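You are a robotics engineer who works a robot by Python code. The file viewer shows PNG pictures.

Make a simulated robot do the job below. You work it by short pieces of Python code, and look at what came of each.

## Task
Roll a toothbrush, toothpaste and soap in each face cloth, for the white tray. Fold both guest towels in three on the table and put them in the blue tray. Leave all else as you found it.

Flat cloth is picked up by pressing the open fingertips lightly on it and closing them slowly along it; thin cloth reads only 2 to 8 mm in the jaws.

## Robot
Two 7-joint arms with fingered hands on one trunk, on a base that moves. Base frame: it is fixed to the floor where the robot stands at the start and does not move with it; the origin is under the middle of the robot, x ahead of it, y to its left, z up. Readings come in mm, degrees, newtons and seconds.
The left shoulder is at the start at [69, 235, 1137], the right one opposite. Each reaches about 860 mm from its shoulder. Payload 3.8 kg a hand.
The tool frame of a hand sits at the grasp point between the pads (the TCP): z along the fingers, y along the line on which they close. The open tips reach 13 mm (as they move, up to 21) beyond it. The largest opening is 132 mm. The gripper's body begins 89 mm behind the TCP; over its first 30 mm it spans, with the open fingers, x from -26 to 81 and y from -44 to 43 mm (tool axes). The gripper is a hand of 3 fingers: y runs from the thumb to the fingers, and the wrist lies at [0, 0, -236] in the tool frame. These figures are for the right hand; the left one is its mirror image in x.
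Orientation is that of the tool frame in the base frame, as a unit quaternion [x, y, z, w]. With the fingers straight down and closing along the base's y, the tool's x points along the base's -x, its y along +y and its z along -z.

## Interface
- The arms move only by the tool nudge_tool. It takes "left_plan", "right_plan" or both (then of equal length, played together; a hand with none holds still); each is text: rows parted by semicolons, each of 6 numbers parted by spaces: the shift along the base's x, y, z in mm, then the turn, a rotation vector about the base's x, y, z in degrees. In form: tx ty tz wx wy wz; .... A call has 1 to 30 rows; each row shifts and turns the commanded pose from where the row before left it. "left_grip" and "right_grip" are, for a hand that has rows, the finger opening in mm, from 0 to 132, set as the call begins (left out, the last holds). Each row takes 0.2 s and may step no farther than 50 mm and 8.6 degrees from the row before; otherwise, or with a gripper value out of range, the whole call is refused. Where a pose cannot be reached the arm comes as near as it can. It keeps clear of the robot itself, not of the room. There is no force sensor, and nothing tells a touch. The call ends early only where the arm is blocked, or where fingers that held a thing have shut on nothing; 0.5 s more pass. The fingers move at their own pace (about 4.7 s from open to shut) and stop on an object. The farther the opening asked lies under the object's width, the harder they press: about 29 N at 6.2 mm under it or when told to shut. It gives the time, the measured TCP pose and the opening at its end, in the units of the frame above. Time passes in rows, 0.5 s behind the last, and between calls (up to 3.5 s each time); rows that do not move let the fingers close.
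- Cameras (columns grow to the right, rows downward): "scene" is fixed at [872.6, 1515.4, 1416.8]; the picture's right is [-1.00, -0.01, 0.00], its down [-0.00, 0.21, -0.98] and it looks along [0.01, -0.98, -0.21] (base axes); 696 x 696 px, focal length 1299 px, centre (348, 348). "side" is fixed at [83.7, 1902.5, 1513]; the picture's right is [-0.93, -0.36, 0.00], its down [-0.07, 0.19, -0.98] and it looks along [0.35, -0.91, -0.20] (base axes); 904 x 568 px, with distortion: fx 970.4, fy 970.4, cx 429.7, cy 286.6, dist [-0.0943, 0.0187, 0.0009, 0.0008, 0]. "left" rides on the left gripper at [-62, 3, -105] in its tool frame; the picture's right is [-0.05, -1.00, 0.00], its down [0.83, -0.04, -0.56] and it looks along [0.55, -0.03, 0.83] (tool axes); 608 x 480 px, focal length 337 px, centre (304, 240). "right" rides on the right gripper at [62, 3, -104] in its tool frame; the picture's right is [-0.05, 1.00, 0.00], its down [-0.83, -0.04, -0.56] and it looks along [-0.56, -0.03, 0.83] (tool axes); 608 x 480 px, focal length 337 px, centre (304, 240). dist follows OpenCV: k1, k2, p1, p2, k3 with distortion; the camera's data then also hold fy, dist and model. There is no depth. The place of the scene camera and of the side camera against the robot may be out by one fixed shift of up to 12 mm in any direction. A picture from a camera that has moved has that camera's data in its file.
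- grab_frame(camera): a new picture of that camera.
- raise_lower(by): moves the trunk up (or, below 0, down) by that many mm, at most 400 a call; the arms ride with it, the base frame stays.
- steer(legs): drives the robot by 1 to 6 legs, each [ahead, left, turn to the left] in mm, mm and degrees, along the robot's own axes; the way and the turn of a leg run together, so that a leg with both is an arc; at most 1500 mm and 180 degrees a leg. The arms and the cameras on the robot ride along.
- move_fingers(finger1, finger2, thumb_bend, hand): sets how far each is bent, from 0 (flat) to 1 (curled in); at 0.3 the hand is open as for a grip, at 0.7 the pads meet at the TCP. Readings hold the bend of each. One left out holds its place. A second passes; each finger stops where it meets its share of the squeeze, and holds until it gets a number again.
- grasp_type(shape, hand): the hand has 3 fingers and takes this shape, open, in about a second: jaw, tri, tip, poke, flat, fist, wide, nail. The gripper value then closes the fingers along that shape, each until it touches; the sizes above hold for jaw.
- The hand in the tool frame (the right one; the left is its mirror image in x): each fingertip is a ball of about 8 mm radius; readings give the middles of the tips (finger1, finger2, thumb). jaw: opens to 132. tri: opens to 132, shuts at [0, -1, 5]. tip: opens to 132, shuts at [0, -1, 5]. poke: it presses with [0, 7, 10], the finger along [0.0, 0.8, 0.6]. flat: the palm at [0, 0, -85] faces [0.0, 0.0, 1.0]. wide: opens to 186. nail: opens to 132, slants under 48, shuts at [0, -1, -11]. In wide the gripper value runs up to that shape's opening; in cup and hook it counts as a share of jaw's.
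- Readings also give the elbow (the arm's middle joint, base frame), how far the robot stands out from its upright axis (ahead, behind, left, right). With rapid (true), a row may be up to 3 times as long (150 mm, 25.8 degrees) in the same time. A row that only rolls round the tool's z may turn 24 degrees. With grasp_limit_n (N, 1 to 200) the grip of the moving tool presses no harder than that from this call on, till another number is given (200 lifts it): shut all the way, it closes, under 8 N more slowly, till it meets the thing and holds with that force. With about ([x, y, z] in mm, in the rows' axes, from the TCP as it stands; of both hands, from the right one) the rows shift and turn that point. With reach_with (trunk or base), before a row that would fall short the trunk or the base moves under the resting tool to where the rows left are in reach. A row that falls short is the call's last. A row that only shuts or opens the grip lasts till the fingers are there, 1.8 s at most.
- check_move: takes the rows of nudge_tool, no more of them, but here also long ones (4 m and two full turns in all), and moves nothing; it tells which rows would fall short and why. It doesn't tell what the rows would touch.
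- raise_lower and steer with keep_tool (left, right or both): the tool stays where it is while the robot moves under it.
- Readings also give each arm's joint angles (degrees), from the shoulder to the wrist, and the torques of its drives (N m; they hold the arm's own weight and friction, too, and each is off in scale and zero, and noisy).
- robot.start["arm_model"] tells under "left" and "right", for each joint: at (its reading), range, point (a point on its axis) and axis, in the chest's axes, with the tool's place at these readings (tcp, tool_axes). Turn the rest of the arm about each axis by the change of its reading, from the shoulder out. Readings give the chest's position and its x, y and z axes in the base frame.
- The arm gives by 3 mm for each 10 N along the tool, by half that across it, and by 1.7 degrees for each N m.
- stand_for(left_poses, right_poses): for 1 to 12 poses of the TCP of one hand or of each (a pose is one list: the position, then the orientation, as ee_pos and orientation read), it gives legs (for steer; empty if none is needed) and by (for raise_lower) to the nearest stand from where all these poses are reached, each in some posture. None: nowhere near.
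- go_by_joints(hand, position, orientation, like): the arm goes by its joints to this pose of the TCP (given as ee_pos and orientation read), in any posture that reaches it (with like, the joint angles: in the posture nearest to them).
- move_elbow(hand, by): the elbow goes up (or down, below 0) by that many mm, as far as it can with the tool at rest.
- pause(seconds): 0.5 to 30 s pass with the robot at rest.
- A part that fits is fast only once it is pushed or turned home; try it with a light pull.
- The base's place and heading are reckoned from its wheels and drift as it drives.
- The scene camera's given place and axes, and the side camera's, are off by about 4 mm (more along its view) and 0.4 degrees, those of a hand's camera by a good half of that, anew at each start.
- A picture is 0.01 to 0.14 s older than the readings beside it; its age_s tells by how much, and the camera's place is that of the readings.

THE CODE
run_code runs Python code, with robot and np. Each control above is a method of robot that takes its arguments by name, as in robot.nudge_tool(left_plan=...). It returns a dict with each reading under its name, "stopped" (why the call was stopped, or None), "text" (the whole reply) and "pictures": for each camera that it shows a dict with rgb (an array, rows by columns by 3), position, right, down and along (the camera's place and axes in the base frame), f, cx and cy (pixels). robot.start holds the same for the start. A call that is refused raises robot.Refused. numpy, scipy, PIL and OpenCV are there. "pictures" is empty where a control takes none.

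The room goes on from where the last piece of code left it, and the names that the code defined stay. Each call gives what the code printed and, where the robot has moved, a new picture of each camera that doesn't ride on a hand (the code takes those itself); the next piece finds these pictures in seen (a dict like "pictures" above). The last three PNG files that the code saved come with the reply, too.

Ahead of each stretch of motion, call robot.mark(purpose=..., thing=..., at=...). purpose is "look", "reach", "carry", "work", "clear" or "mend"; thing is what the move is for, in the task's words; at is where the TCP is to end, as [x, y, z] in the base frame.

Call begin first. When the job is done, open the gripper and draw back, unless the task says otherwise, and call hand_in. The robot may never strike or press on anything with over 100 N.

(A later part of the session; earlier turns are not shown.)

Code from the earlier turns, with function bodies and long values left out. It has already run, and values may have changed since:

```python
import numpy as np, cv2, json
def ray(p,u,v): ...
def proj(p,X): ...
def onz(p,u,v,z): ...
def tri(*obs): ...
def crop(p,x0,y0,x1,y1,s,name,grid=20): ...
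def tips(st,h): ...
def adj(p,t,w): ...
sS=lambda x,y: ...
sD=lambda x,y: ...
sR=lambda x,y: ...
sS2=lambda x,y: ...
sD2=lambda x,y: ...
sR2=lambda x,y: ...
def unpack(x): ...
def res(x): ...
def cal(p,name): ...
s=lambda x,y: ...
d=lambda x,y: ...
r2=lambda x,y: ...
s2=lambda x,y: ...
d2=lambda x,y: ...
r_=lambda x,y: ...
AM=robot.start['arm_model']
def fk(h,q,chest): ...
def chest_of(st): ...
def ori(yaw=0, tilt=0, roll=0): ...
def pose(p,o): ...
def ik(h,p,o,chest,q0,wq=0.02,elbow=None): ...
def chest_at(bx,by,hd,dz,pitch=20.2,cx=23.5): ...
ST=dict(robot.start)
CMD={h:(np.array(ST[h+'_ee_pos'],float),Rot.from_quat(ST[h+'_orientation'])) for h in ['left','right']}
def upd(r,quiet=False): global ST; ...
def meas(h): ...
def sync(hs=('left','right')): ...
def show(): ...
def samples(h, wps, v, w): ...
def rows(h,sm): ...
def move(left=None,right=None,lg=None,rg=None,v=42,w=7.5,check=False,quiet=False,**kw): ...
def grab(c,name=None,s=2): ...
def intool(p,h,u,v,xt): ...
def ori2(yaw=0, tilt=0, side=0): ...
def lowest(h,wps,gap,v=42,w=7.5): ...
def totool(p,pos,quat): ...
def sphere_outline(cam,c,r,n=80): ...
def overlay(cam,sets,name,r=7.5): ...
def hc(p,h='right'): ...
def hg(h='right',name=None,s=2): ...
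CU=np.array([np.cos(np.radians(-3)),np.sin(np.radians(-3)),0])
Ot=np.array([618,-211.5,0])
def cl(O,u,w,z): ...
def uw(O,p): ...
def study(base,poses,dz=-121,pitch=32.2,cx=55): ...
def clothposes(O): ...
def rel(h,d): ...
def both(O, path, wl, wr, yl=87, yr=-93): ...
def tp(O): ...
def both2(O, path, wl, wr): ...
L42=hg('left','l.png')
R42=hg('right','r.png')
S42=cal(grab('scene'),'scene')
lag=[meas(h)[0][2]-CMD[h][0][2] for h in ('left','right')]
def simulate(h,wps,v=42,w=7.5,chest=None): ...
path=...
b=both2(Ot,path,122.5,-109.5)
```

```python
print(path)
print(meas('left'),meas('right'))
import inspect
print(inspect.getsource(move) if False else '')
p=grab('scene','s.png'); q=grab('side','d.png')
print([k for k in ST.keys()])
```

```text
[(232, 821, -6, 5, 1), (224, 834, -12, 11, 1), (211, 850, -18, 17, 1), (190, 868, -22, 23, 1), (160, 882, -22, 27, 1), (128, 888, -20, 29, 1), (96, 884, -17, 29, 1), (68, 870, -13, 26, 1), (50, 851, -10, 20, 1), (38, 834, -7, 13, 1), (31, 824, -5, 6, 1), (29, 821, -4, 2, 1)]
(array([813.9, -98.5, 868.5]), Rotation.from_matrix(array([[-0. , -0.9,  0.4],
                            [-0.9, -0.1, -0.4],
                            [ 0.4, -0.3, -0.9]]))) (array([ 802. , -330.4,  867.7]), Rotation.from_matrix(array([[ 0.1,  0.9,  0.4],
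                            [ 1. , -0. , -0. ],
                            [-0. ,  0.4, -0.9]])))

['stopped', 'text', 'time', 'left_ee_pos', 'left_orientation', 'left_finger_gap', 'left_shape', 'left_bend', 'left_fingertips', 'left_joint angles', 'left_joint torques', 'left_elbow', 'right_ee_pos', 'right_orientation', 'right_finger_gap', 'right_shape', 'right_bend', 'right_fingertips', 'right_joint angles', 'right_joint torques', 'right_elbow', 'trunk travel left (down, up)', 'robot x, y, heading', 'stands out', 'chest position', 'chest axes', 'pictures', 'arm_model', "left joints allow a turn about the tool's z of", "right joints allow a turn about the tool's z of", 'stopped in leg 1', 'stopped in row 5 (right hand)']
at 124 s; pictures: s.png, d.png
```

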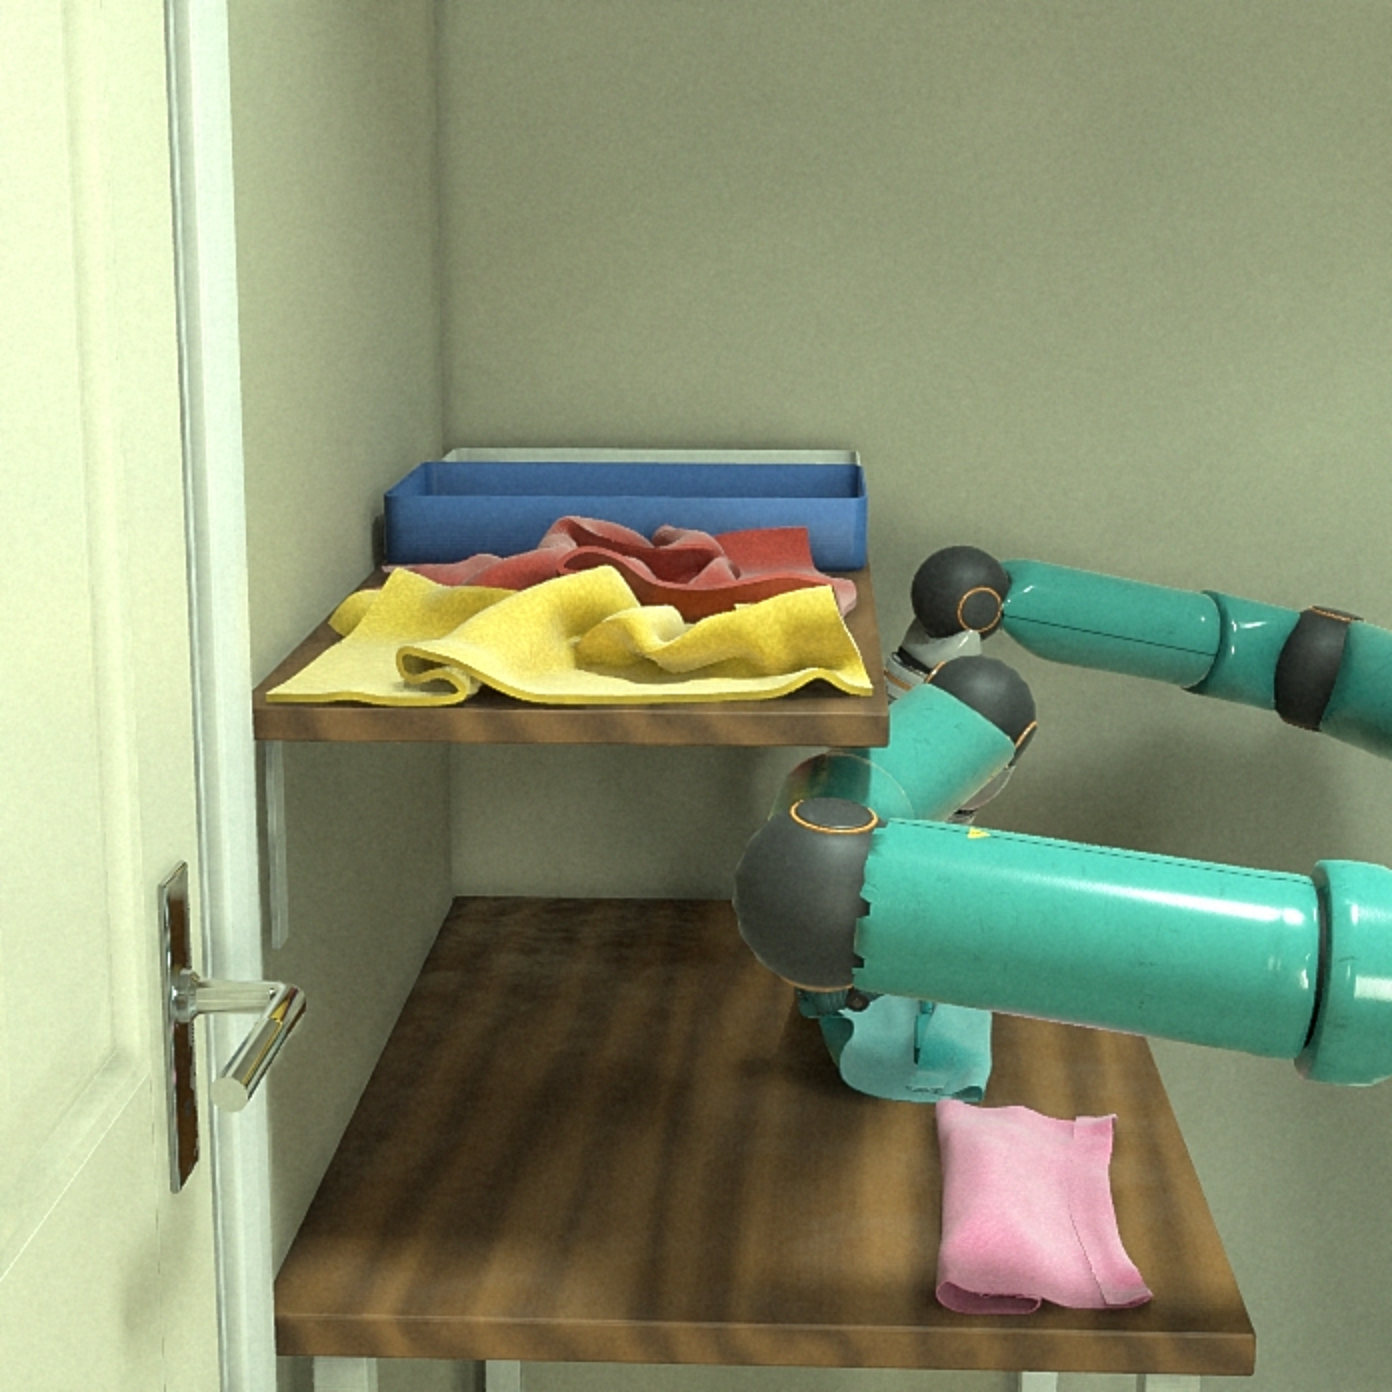

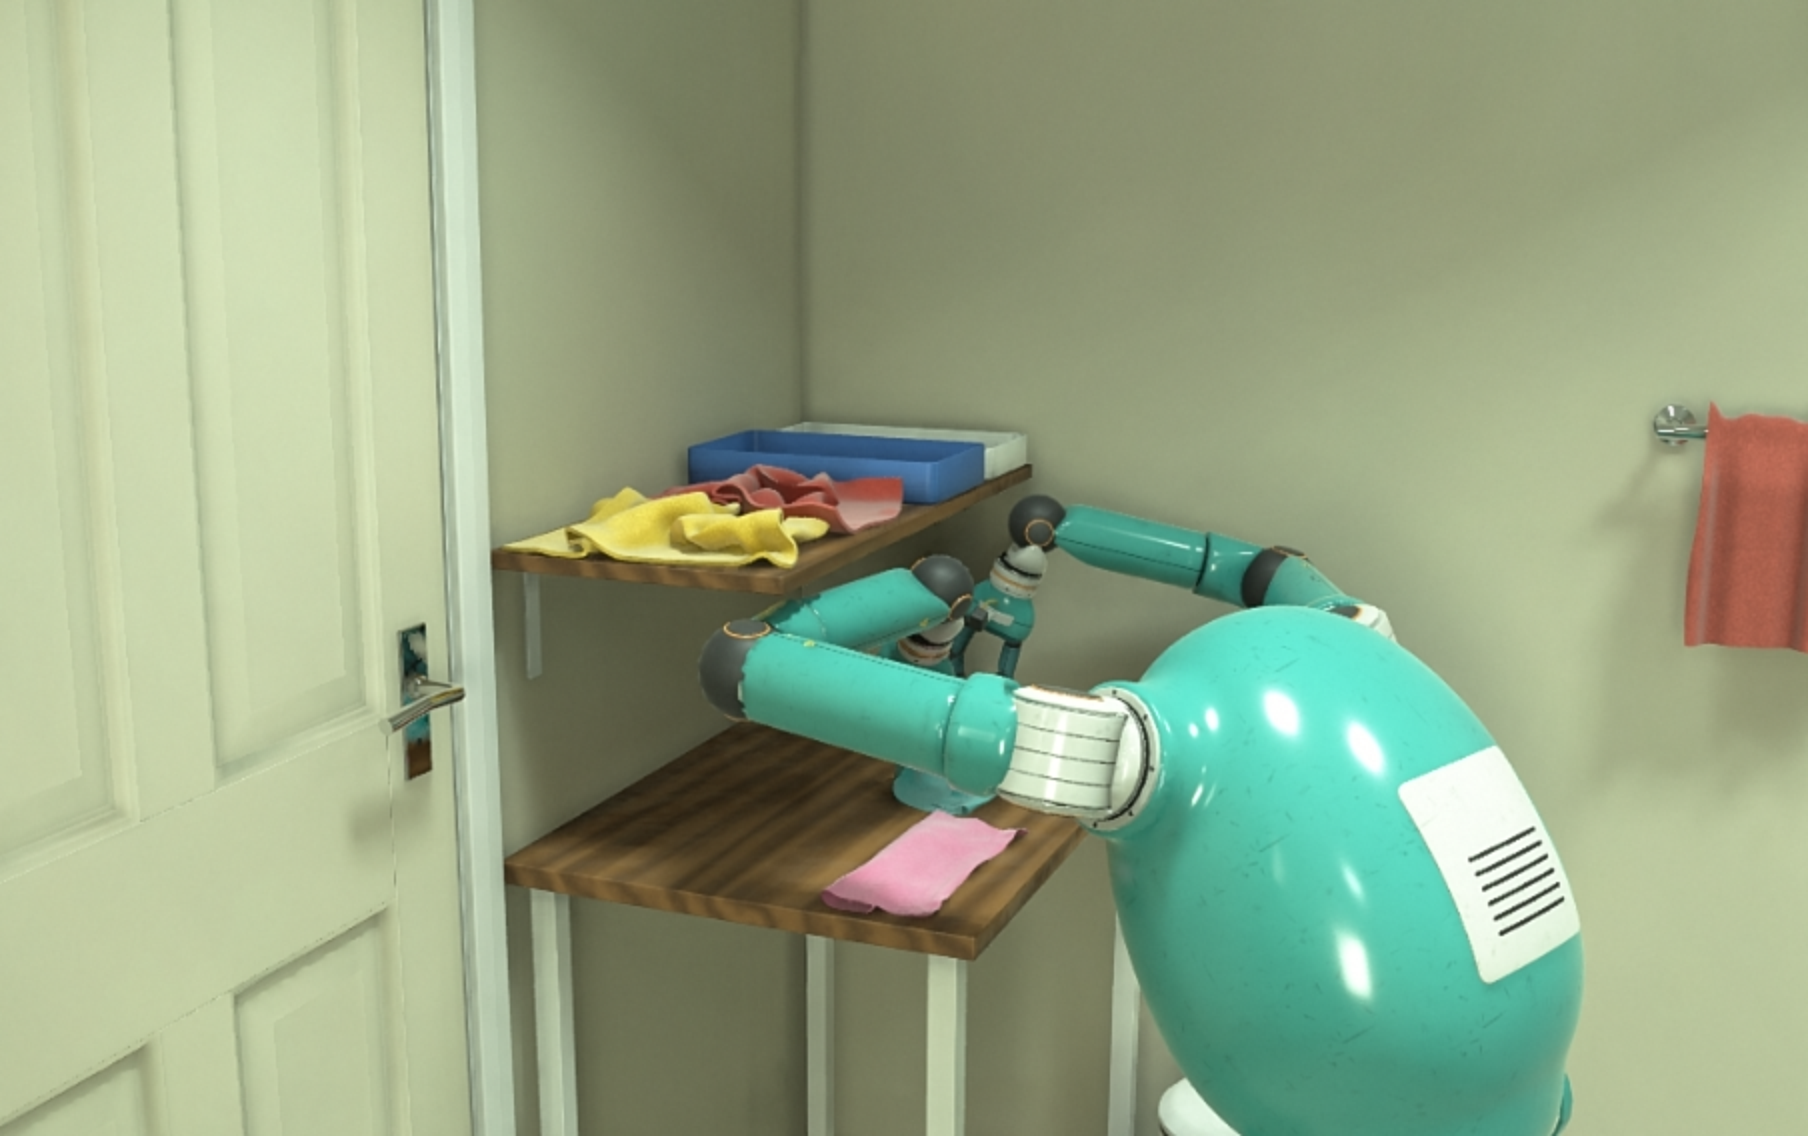

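```python
robot.mark(purpose="work",thing="face cloth",at=[float(v) for v in cl(Ot,29,-109.5,821)])
r=move(**both2(Ot,path[4:],122.5,-109.5))
print(ST['left_elbow'],ST['right_elbow'],ST['left_finger_gap'],ST['right_finger_gap'])
L=hg('left','l.png');R=hg('right','r.png');p=grab('scene','s.png')
```

```text
t 126.4 stopped None base [318.4, 148.4, -24.7] chest [368.4, 128.2, 1006.3]
left [652.4 -90.2 821.5] err [-1.   0.5  0.5] [-0.   0.1  0. ] gap 0.0 q [123.1, 29.3, -70.1, 105.4, -90.3, 95.4, 124.7] elb [796.1, 169.9, 1030.2]
right [ 640.9 -322.1  820.9] err [-0.3  0.3 -0.1] [-0.1 -0.1 -0.1] gap 0.0 q [94.3, 88.4, -51.6, 114.9, 95.1, -90.2, 29.3] elb [345.1, -426.0, 1033.0]
[796.1, 169.9, 1030.2] [345.1, -426.0, 1033.0] 0.0 0.0
at 129 s; pictures: scene, side, l.png, r.png, s.png
```

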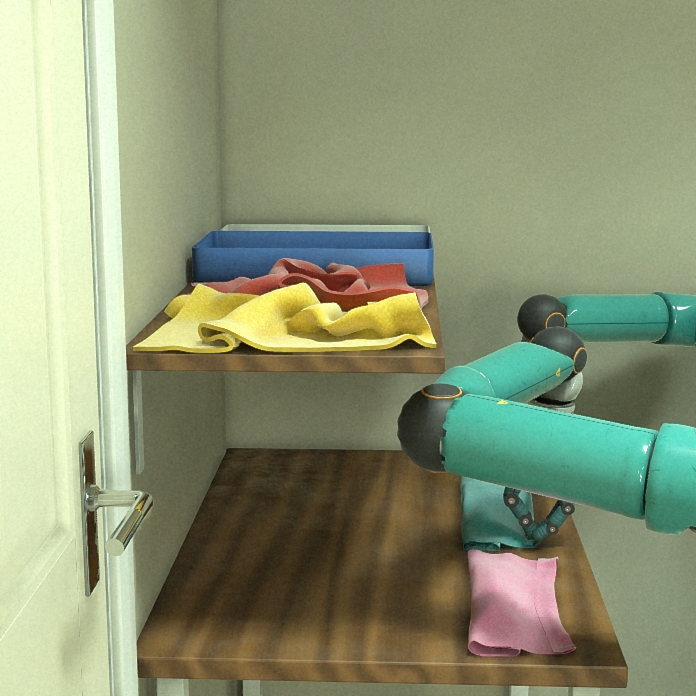

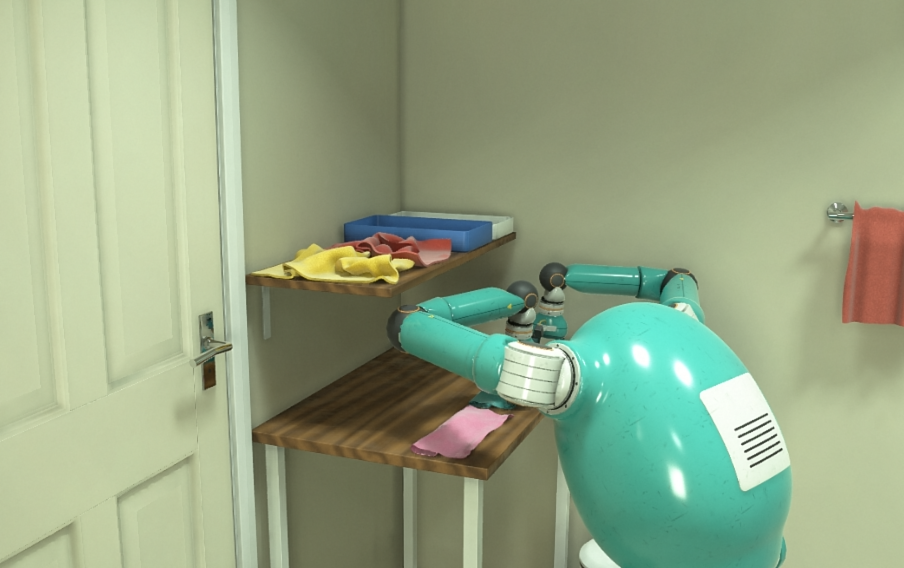

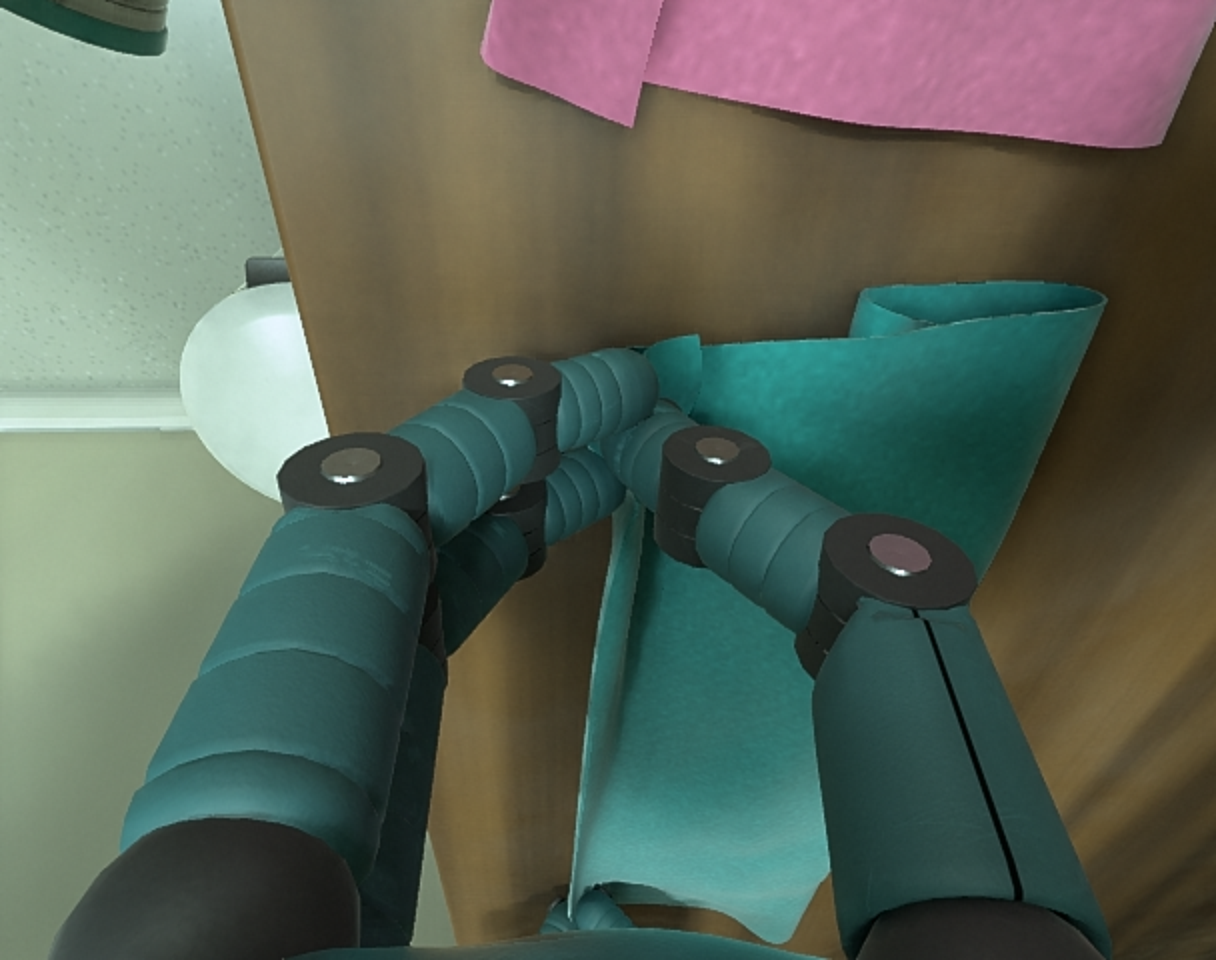

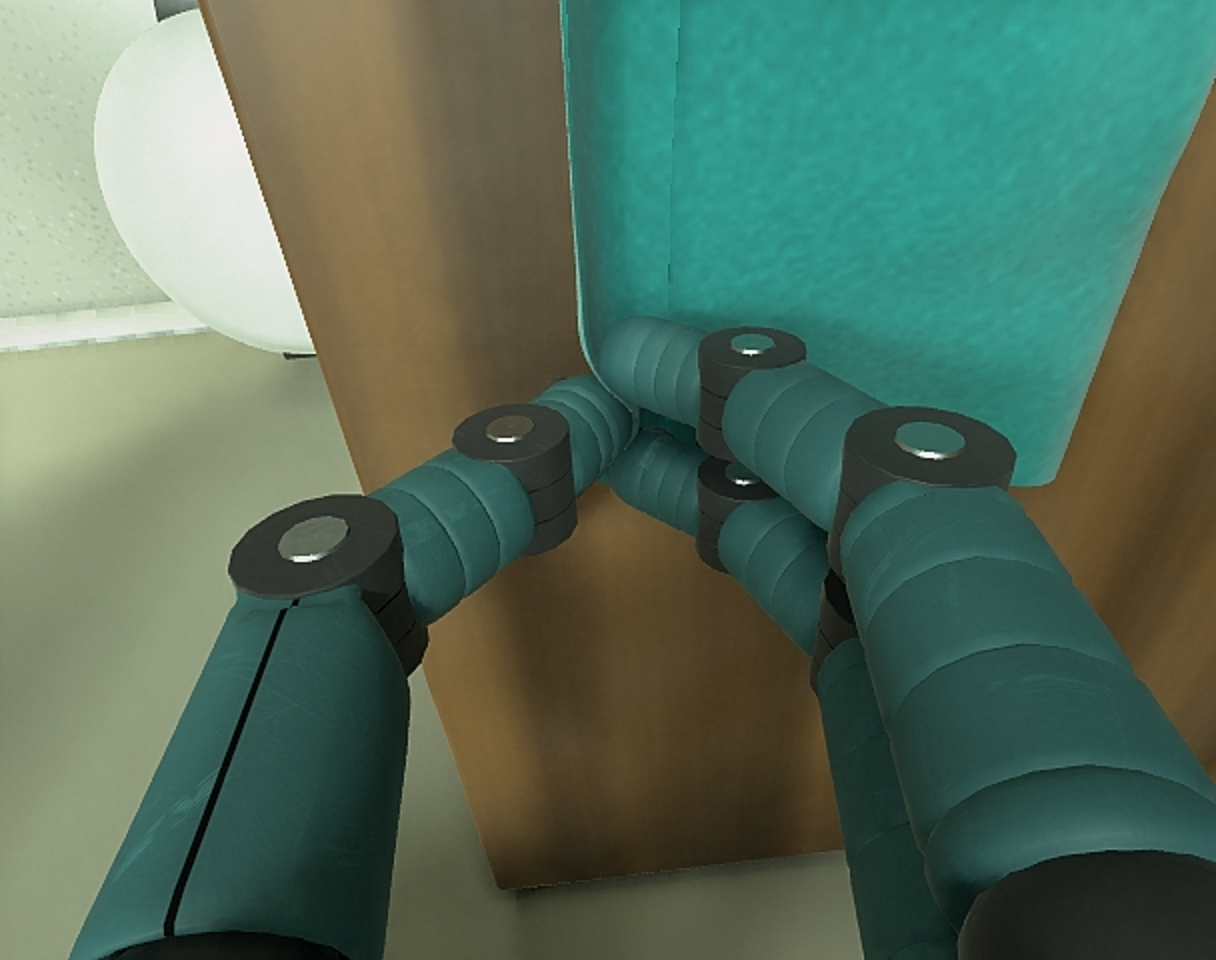

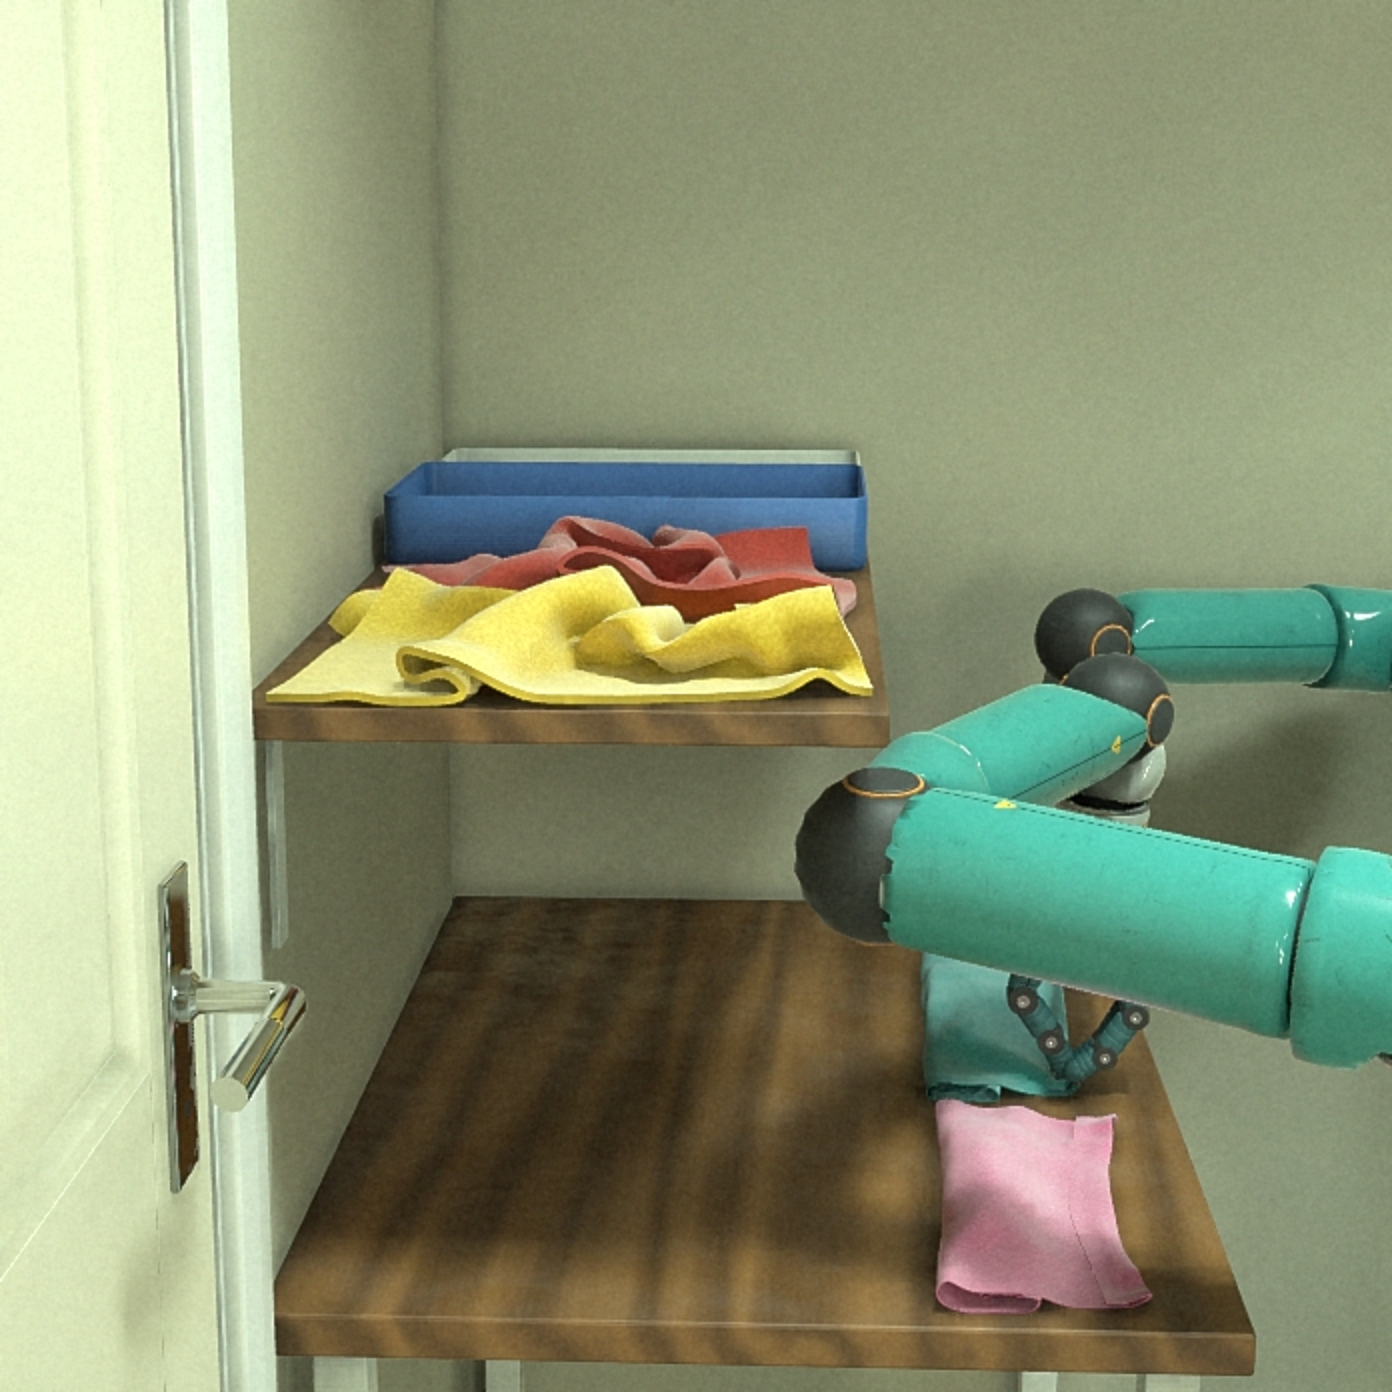

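```python
rel1=[(26,821,-3,2,1),(22,820,-2,2,1),(18,820,-1,2,1),(12,832,0,5,1),(12,852,0,10,1)]
k=both2(Ot,rel1,122.5,-109.5)
for h in ('left','right'):
    print(h); print(simulate(h,k[h]))
import inspect
```

```text
left
   left [650. -91. 821.] err 0.0 [123.  29. -70. 105. -90.  95. 124.] elb [ 796.  171. 1028.] wr [ 638.  -82. 1057.]
   left [646. -90. 820.] err 0.0 [122.  29. -70. 105. -89.  95. 124.] elb [ 796.  171. 1026.] wr [ 639.  -82. 1056.]
   left [642. -90. 820.] err 0.0 [122.  29. -69. 105. -89.  95. 124.] elb [ 796.  171. 1025.] wr [ 639.  -82. 1056.]
   left [636. -90. 832.] err 0.0 [122.  31. -67. 108. -88.  93. 126.] elb [ 800.  179. 1027.] wr [ 637.  -69. 1067.]
   left [636. -90. 852.] err 0.0 [122.  33. -64. 112. -89.  91. 127.] elb [ 806.  193. 1032.] wr [ 639.  -49. 1084.]
None
right
   right [ 638. -322.  821.] err 0.0 [ 95.  88. -52. 114.  96. -91.  29.] elb [ 347. -426. 1033.] wr [ 626. -322. 1057.]
   right [ 634. -322.  820.] err 0.0 [ 95.  88. -52. 114.  96. -92.  29.] elb [ 347. -426. 1033.] wr [ 626. -322. 1056.]
   right [ 630. -322.  820.] err 0.0 [ 95.  88. -52. 114.  97. -93.  29.] elb [ 347. -426. 1033.] wr [ 626. -322. 1056.]
   right [ 624. -321.  832.] err 0.0 [ 96.  89. -52. 114.  98. -95.  29.] elb [ 345. -425. 1038.] wr [ 624. -321. 1068.]
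   right [ 624. -321.  852.] err 0.0 [ 98.  89. -51. 114. 100. -98.  29.] elb [ 347. -425. 1044.] wr [ 624. -321. 1088.]
None
at 129 s; pictures: none, as the robot has not moved
```

```python
robot.mark(purpose="clear",thing="face cloth",at=[float(v) for v in cl(Ot,12,-109.5,852)])
r=move(**both2(Ot,rel1,122.5,-109.5),lg=27,rg=27)
L=hg('left','l.png');R=hg('right','r.png');p=grab('scene','s.png')
```

```text
t 130.2 stopped None base [318.3, 148.4, -24.7] chest [368.3, 128.1, 1006.4]
left [636.1 -89.2 852. ] err [-0.3  0.6  0. ] [ 0.1  0.  -0.2] gap 26.7 q [122.8, 33.8, -65.3, 111.7, -88.7, 90.6, 126.7] elb [806.1, 194.1, 1037.1]
right [ 624.  -321.6  852.3] err [-0.3 -0.1  0.3] [ 0.   0.2 -0.2] gap 27.9 q [97.8, 88.7, -50.2, 113.5, 100.1, -97.9, 29.3] elb [346.8, -425.0, 1043.0]
at 130 s; pictures: scene, side, l.png, r.png, s.png
```

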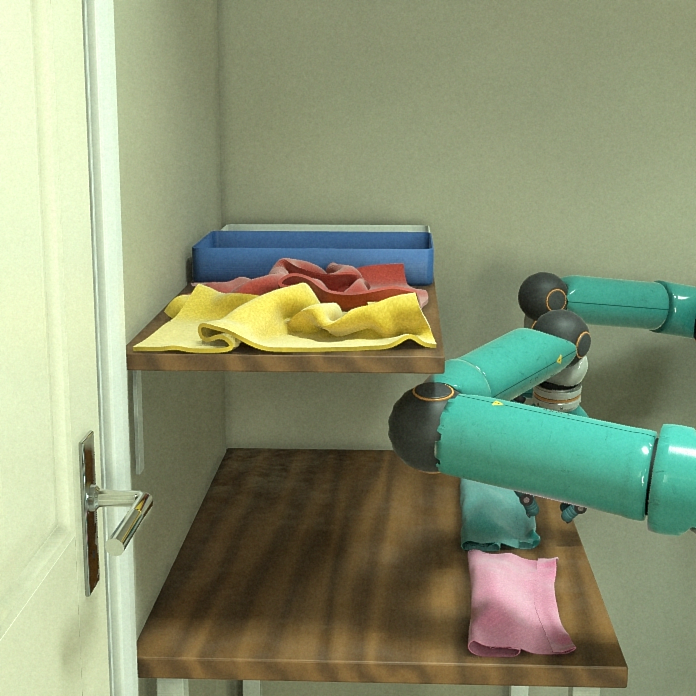

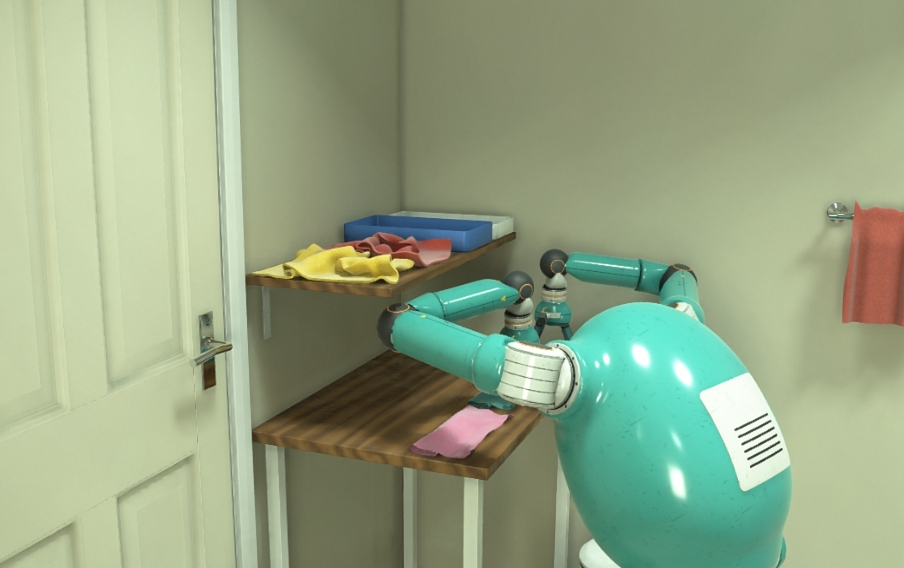

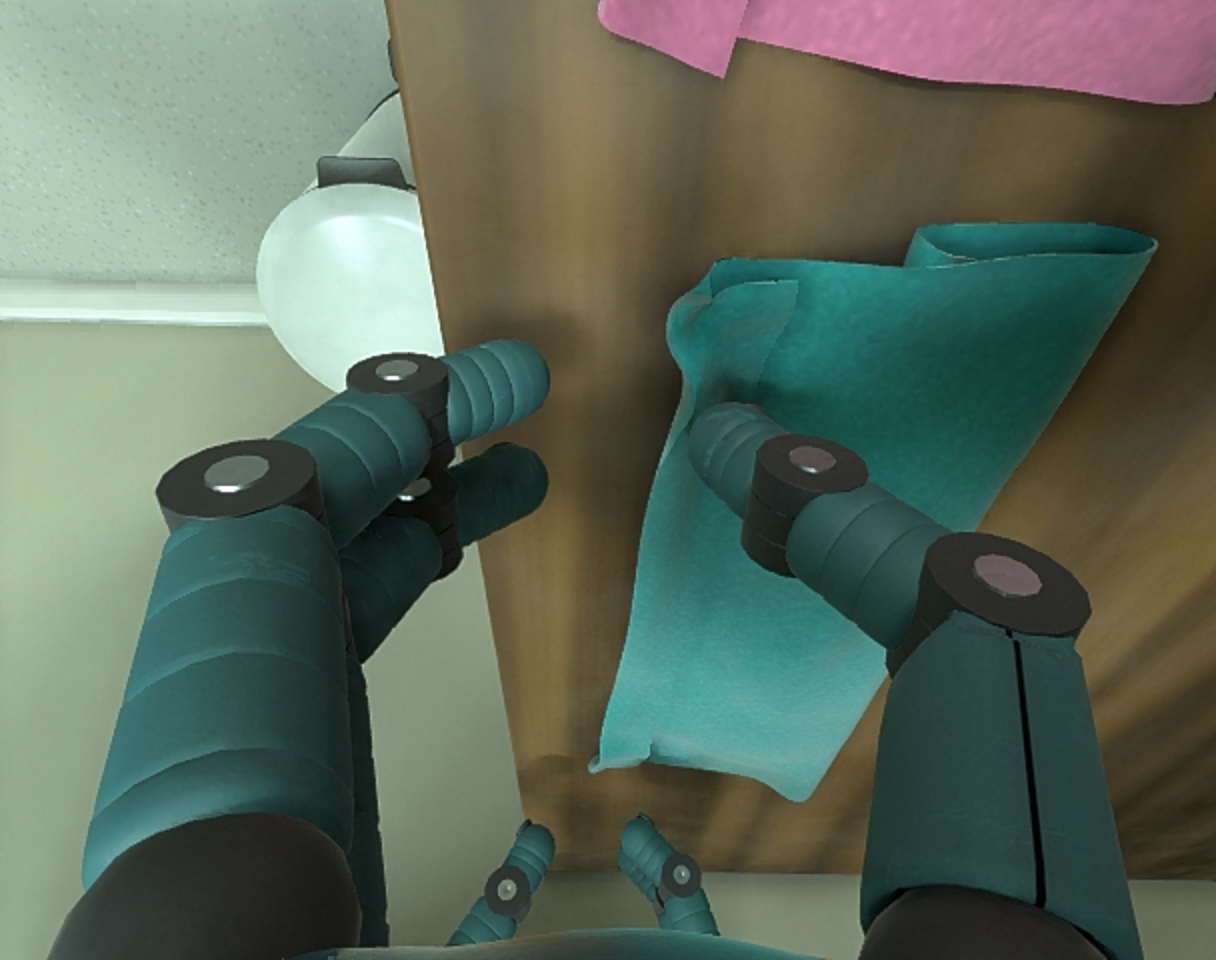

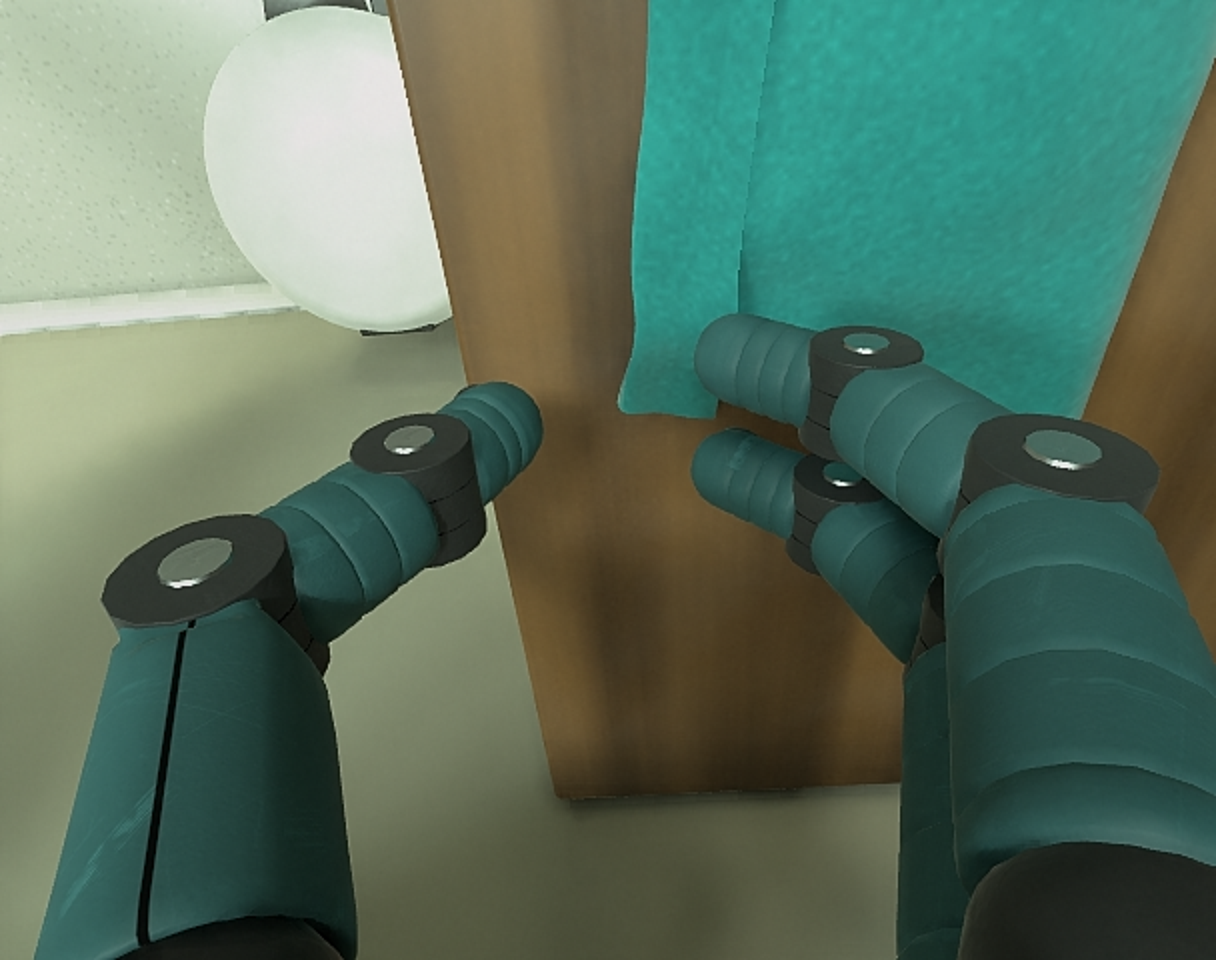

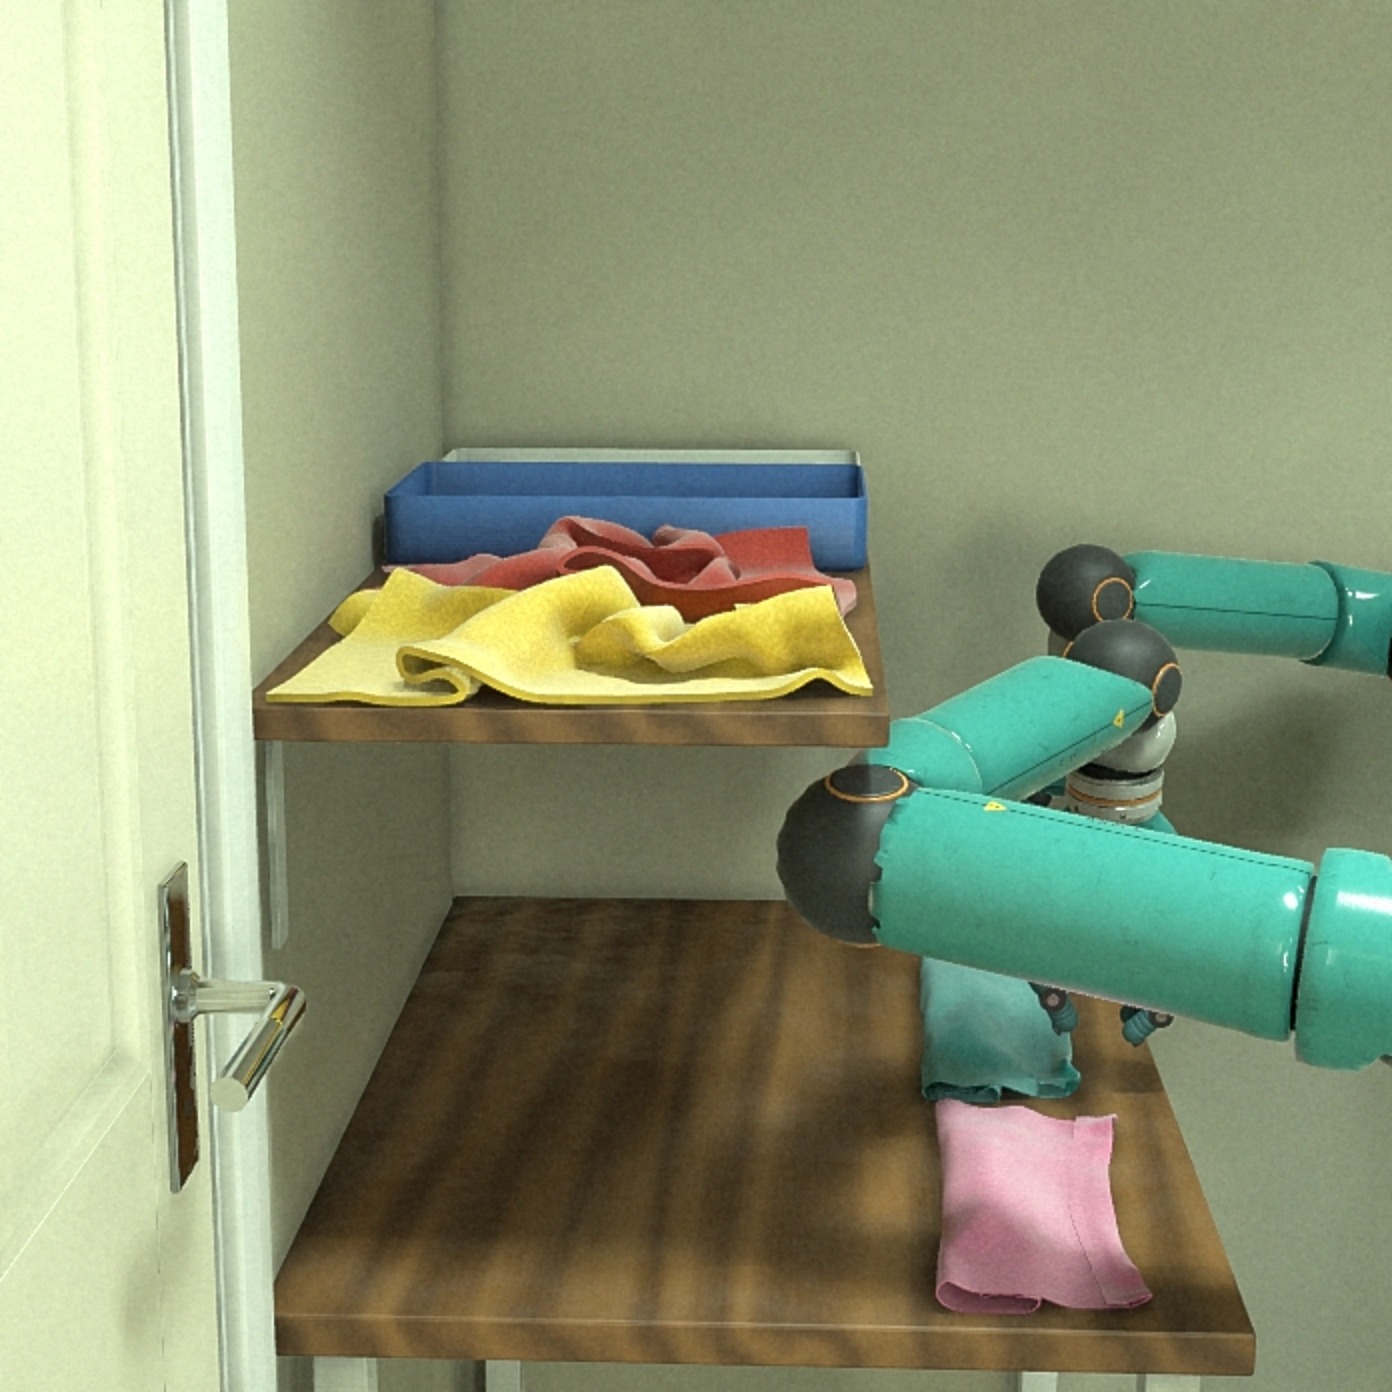

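```python
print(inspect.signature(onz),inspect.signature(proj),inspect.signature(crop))
for nm,P,pts in (('L',L,[(915,232),(1158,240),(1100,335),(1000,500),(900,665),(808,798),(590,768),(640,560),(668,330),(715,262)]),('R',R,[(1215,60),(1150,230),(1085,410),(620,405),(635,200),(650,0)])):
    for (a,b) in pts:
        for z in (803,810):
            X=onz(P,a/2,b/2,z)
            print(nm,(a,b),z,np.round(uw(Ot,X),1),end=' | ')
        print()
print(tips(ST,'right'),ST['right_bend'],ST['right_fingertips'])
print(ST['trunk travel left (down, up)'],ST['stands out'],ST['chest position'],ST['chest axes'])
```

```text
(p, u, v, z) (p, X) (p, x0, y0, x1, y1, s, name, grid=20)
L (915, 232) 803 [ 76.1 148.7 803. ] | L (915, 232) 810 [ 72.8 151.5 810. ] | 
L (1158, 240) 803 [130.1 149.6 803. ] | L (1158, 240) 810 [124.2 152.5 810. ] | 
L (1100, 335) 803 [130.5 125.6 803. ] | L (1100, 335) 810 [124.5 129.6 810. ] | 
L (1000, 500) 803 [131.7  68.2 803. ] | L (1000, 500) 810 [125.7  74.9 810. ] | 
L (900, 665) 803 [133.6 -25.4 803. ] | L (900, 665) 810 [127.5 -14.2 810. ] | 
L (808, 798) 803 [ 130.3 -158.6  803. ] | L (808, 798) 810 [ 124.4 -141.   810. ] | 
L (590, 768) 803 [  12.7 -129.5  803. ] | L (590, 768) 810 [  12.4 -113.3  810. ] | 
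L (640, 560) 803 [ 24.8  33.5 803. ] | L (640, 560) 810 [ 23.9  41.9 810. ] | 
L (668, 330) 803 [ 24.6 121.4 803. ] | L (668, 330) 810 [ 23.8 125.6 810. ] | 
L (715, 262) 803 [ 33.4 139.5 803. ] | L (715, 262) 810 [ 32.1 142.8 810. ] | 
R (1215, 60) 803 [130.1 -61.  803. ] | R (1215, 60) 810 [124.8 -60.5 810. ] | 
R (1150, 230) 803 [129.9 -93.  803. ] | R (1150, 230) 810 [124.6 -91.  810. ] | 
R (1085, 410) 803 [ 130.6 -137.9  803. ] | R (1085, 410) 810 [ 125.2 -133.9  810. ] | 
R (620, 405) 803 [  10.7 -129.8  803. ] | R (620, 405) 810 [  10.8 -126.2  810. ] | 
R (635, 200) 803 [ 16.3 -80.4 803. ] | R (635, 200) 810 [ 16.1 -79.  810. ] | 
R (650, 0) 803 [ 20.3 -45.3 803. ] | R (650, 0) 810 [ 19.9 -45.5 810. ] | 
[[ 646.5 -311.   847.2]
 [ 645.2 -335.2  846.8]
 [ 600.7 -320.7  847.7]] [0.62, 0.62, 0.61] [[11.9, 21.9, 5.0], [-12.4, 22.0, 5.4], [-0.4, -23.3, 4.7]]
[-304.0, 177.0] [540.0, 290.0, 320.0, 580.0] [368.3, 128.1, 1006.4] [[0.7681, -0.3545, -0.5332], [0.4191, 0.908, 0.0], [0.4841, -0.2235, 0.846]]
at 130 s; pictures: none, as the robot has not moved
```

```python
from scipy.spatial.transform import Rotation as Rot
def toolray(P,h,u,v):
    p,o=meas(h)
    c=o.inv().apply(np.array(P['position'])-p)
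    d=np.array(P['right'])*(u-P['cx'])/P['f']+np.array(P['down'])*(v-P['cy'])/P['f']+np.array(P['along'])
    return c,o.inv().apply(d)
def onx(P,h,u,v,x):
    c,d=toolray(P,h,u,v); t=(x-c[0])/d[0]; return np.round(c+t*d,1)
for nm,(u,v),x in (('th dist',(408,438),9),('th dist out',(350,450),9),('th mid',(195,568),10),('th mid out',(102,595),10),('f dist',(865,343),21),('f dist out',(922,350),21),('f mid',(1062,448),22),('f mid out',(1158,470),22),('th tip in',(543,425),0),('f tip in',(695,355),12)):
    print(nm,onx(R,'right',u/2,v/2,x))
print(robot.start['right_fingertips'],robot.start['right_bend'])
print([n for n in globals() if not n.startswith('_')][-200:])
```

```text
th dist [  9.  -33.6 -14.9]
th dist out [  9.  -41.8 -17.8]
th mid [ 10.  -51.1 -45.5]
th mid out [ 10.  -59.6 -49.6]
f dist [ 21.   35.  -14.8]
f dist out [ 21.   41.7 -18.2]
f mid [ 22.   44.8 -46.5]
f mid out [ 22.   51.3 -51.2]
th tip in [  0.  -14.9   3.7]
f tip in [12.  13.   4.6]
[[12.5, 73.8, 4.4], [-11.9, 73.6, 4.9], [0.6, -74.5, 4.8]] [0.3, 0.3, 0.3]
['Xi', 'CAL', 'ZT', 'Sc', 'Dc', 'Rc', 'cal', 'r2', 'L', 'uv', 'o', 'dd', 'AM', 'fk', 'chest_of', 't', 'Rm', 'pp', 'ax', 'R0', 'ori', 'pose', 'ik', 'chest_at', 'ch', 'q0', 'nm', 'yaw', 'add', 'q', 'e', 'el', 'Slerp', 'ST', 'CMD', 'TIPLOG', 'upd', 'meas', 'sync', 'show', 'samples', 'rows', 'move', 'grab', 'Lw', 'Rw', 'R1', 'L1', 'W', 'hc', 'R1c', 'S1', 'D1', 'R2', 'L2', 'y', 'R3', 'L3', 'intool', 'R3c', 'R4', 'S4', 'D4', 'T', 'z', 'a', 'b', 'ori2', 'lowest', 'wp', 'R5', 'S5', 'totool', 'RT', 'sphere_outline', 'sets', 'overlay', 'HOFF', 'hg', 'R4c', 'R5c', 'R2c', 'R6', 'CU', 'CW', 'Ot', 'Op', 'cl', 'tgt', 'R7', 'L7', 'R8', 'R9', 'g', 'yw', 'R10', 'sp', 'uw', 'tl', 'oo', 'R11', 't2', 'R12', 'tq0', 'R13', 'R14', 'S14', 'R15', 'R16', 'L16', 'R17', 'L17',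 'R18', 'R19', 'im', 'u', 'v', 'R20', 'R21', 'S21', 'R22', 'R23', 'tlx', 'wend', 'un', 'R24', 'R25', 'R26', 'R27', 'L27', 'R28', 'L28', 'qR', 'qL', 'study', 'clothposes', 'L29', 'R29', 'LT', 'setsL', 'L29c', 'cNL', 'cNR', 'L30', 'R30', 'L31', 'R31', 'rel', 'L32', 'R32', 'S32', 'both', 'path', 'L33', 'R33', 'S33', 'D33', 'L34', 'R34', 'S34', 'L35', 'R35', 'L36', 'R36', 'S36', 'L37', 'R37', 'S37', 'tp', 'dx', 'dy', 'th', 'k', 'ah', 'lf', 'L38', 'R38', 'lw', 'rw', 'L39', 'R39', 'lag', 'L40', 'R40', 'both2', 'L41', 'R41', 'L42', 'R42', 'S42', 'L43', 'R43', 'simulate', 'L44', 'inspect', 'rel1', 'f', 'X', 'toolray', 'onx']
at 130 s; pictures: none, as the robot has not moved
```

```python
print(AM['left'].keys() if isinstance(AM['left'],dict) else type(AM['left']))
try:
    print([j['range'] for j in AM['left']['joints']]); print([j['range'] for j in AM['right']['joints']])
except Exception as e: print(AM['left'])
gt=cl(Ot,102,25,850)
rw=[(cl(Ot,40,-75,858),ori2(-93,0,0),1),(cl(Ot,75,-25,858),ori2(-93,0,0),2),(gt,ori2(-93,0,0),2)]
lw=[(np.array([622,-45,866.]),ori2(87,-10,0),2),(np.array([590,40,880.]),ori2(87,-8,0),3)]
simulate('right',rw); simulate('left',lw)
```

```text
dict_keys(['at', 'range', 'point', 'axis', 'slides', 'tcp', 'tool_axes'])
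{'at': [105.8, 58.24, -66.19, 93.3, -82.56, 97.81, -30.64], 'range': [[-66.0, 170.0], [-23.0, 147.0], [-147.0, 147.0], [2.0, 144.0], [-164.0, 164.0], [-115.0, 115.0], [-172.0, 172.0]], 'point': [[20.0, 173.9, 0.0], [39.6, 235.2, 24.8], [109.8, 290.0, 62.5], [287.4, 393.6, 160.2], [350.2, 327.7, 200.9], [436.3, 154.9, 261.7], [455.1, 154.8, 210.0]], 'axis': [[0.0, -0.9553, -0.2955], [-0.2723, -0.2844, 0.9192], [-0.7256, -0.5667, -0.3903], [0.5043, -0.0521, -0.862], [-0.4256, 0.8535, -0.3006], [0.8103, 0.5073, 0.2932], [-0.3412, 0.0018, 0.94]], 'slides': [False, False, False, False, False, False, False], 'tcp': [516.9, 154.5, 39.6], 'tool_axes': [[-0.94, 0.0027, -0.3412], [0.0031, 1.0, -0.0007], [0.3412, -0.0018, -0.94]]}
   right [ 654. -288.  858.] err 0.0 [ 102.   81.  -52.  111.   99. -101.   35.] elb [ 391. -418. 1034.] wr [ 654. -288. 1094.]
   right [ 673. -264.  858.] err 0.0 [ 105.   76.  -53.  110.   98. -102.   39.] elb [ 420. -410. 1029.] wr [ 673. -264. 1094.]
   right [ 692. -240.  858.] err 0.0 [ 107.   70.  -54.  108.   96. -103.   42.] elb [ 447. -399. 1025.] wr [ 692. -240. 1094.]
   right [ 706. -216.  854.] err 0.0 [ 108.   66.  -55.  107.   95. -103.   45.] elb [ 471. -387. 1021.] wr [ 706. -216. 1090.]
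   right [ 721. -192.  850.] err 0.0 [ 110.   61.  -57.  105.   94. -103.   47.] elb [ 493. -373. 1018.] wr [ 721. -192. 1086.]
   left [629. -67. 859.] err 0.0 [123.  36. -64. 117. -87.  91. 130.] elb [ 811.  207. 1041.] wr [ 631.  -26. 1091.]
   left [622. -45. 866.] err 0.0 [123.  39. -63. 122. -85.  92. 132.] elb [ 815.  220. 1046.] wr [ 624.   -4. 1098.]
   left [611. -17. 871.] err 0.0 [123.  41. -61. 127. -83.  92. 136.] elb [ 818.  233. 1052.] wr [ 613.   22. 1104.]
   left [601.  12. 875.] err 0.0 [124.  44. -60. 133. -80.  93. 140.] elb [ 821.  245. 1058.] wr [ 603.   47. 1109.]
   left [590.  40. 880.] err 0.0 [124.  46. -58. 138. -76.  93. 143.] elb [ 822.  257. 1065.] wr [ 592.   73. 1114.]
at 130 s; pictures: none, as the robot has not moved
```

```python
lw=[(np.array([592,-75,862.]),ori2(87,-14,0),3),(np.array([592,-75,862.]),ori2(87,-14,0),3)]
simulate('left',lw)
rw=[(cl(Ot,40,-75,858),ori2(-93,0,0),1),(cl(Ot,75,-25,858),ori2(-93,2,0),2),(gt,ori2(-93,0,0),3)]
print(np.round(ori2(-93,-5,0).apply([0,0,-236]),1), np.round(ori2(87,-5,0).apply([0,0,-236]),1))
```

```text
left [622. -85. 855.] err 0.0 [123.  34. -65. 115. -89.  90. 130.] elb [ 806.  194. 1038.] wr [ 624.  -39. 1087.]
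   left [607. -80. 859.] err 0.0 [123.  34. -64. 118. -90.  89. 134.] elb [ 805.  193. 1040.] wr [ 610.  -28. 1089.]
   left [592. -75. 862.] err 0.0 [124.  33. -64. 121. -90.  89. 137.] elb [ 804.  190. 1042.] wr [ 595.  -18. 1091.]
   left [592. -75. 862.] err 0.0 [124.  33. -64. 121. -90.  89. 137.] elb [ 804.  190. 1042.] wr [ 595.  -18. 1091.]
   left [592. -75. 862.] err 0.0 [124.  33. -64. 121. -90.  89. 137.] elb [ 804.  190. 1042.] wr [ 595.  -18. 1091.]
   left [592. -75. 862.] err 0.0 [124.  33. -64. 121. -90.  89. 137.] elb [ 804.  190. 1042.] wr [ 595.  -18. 1091.]
[ -1.1 -20.5 235.1] [  1.1  20.5 235.1]
at 130 s; pictures: none, as the robot has not moved
```

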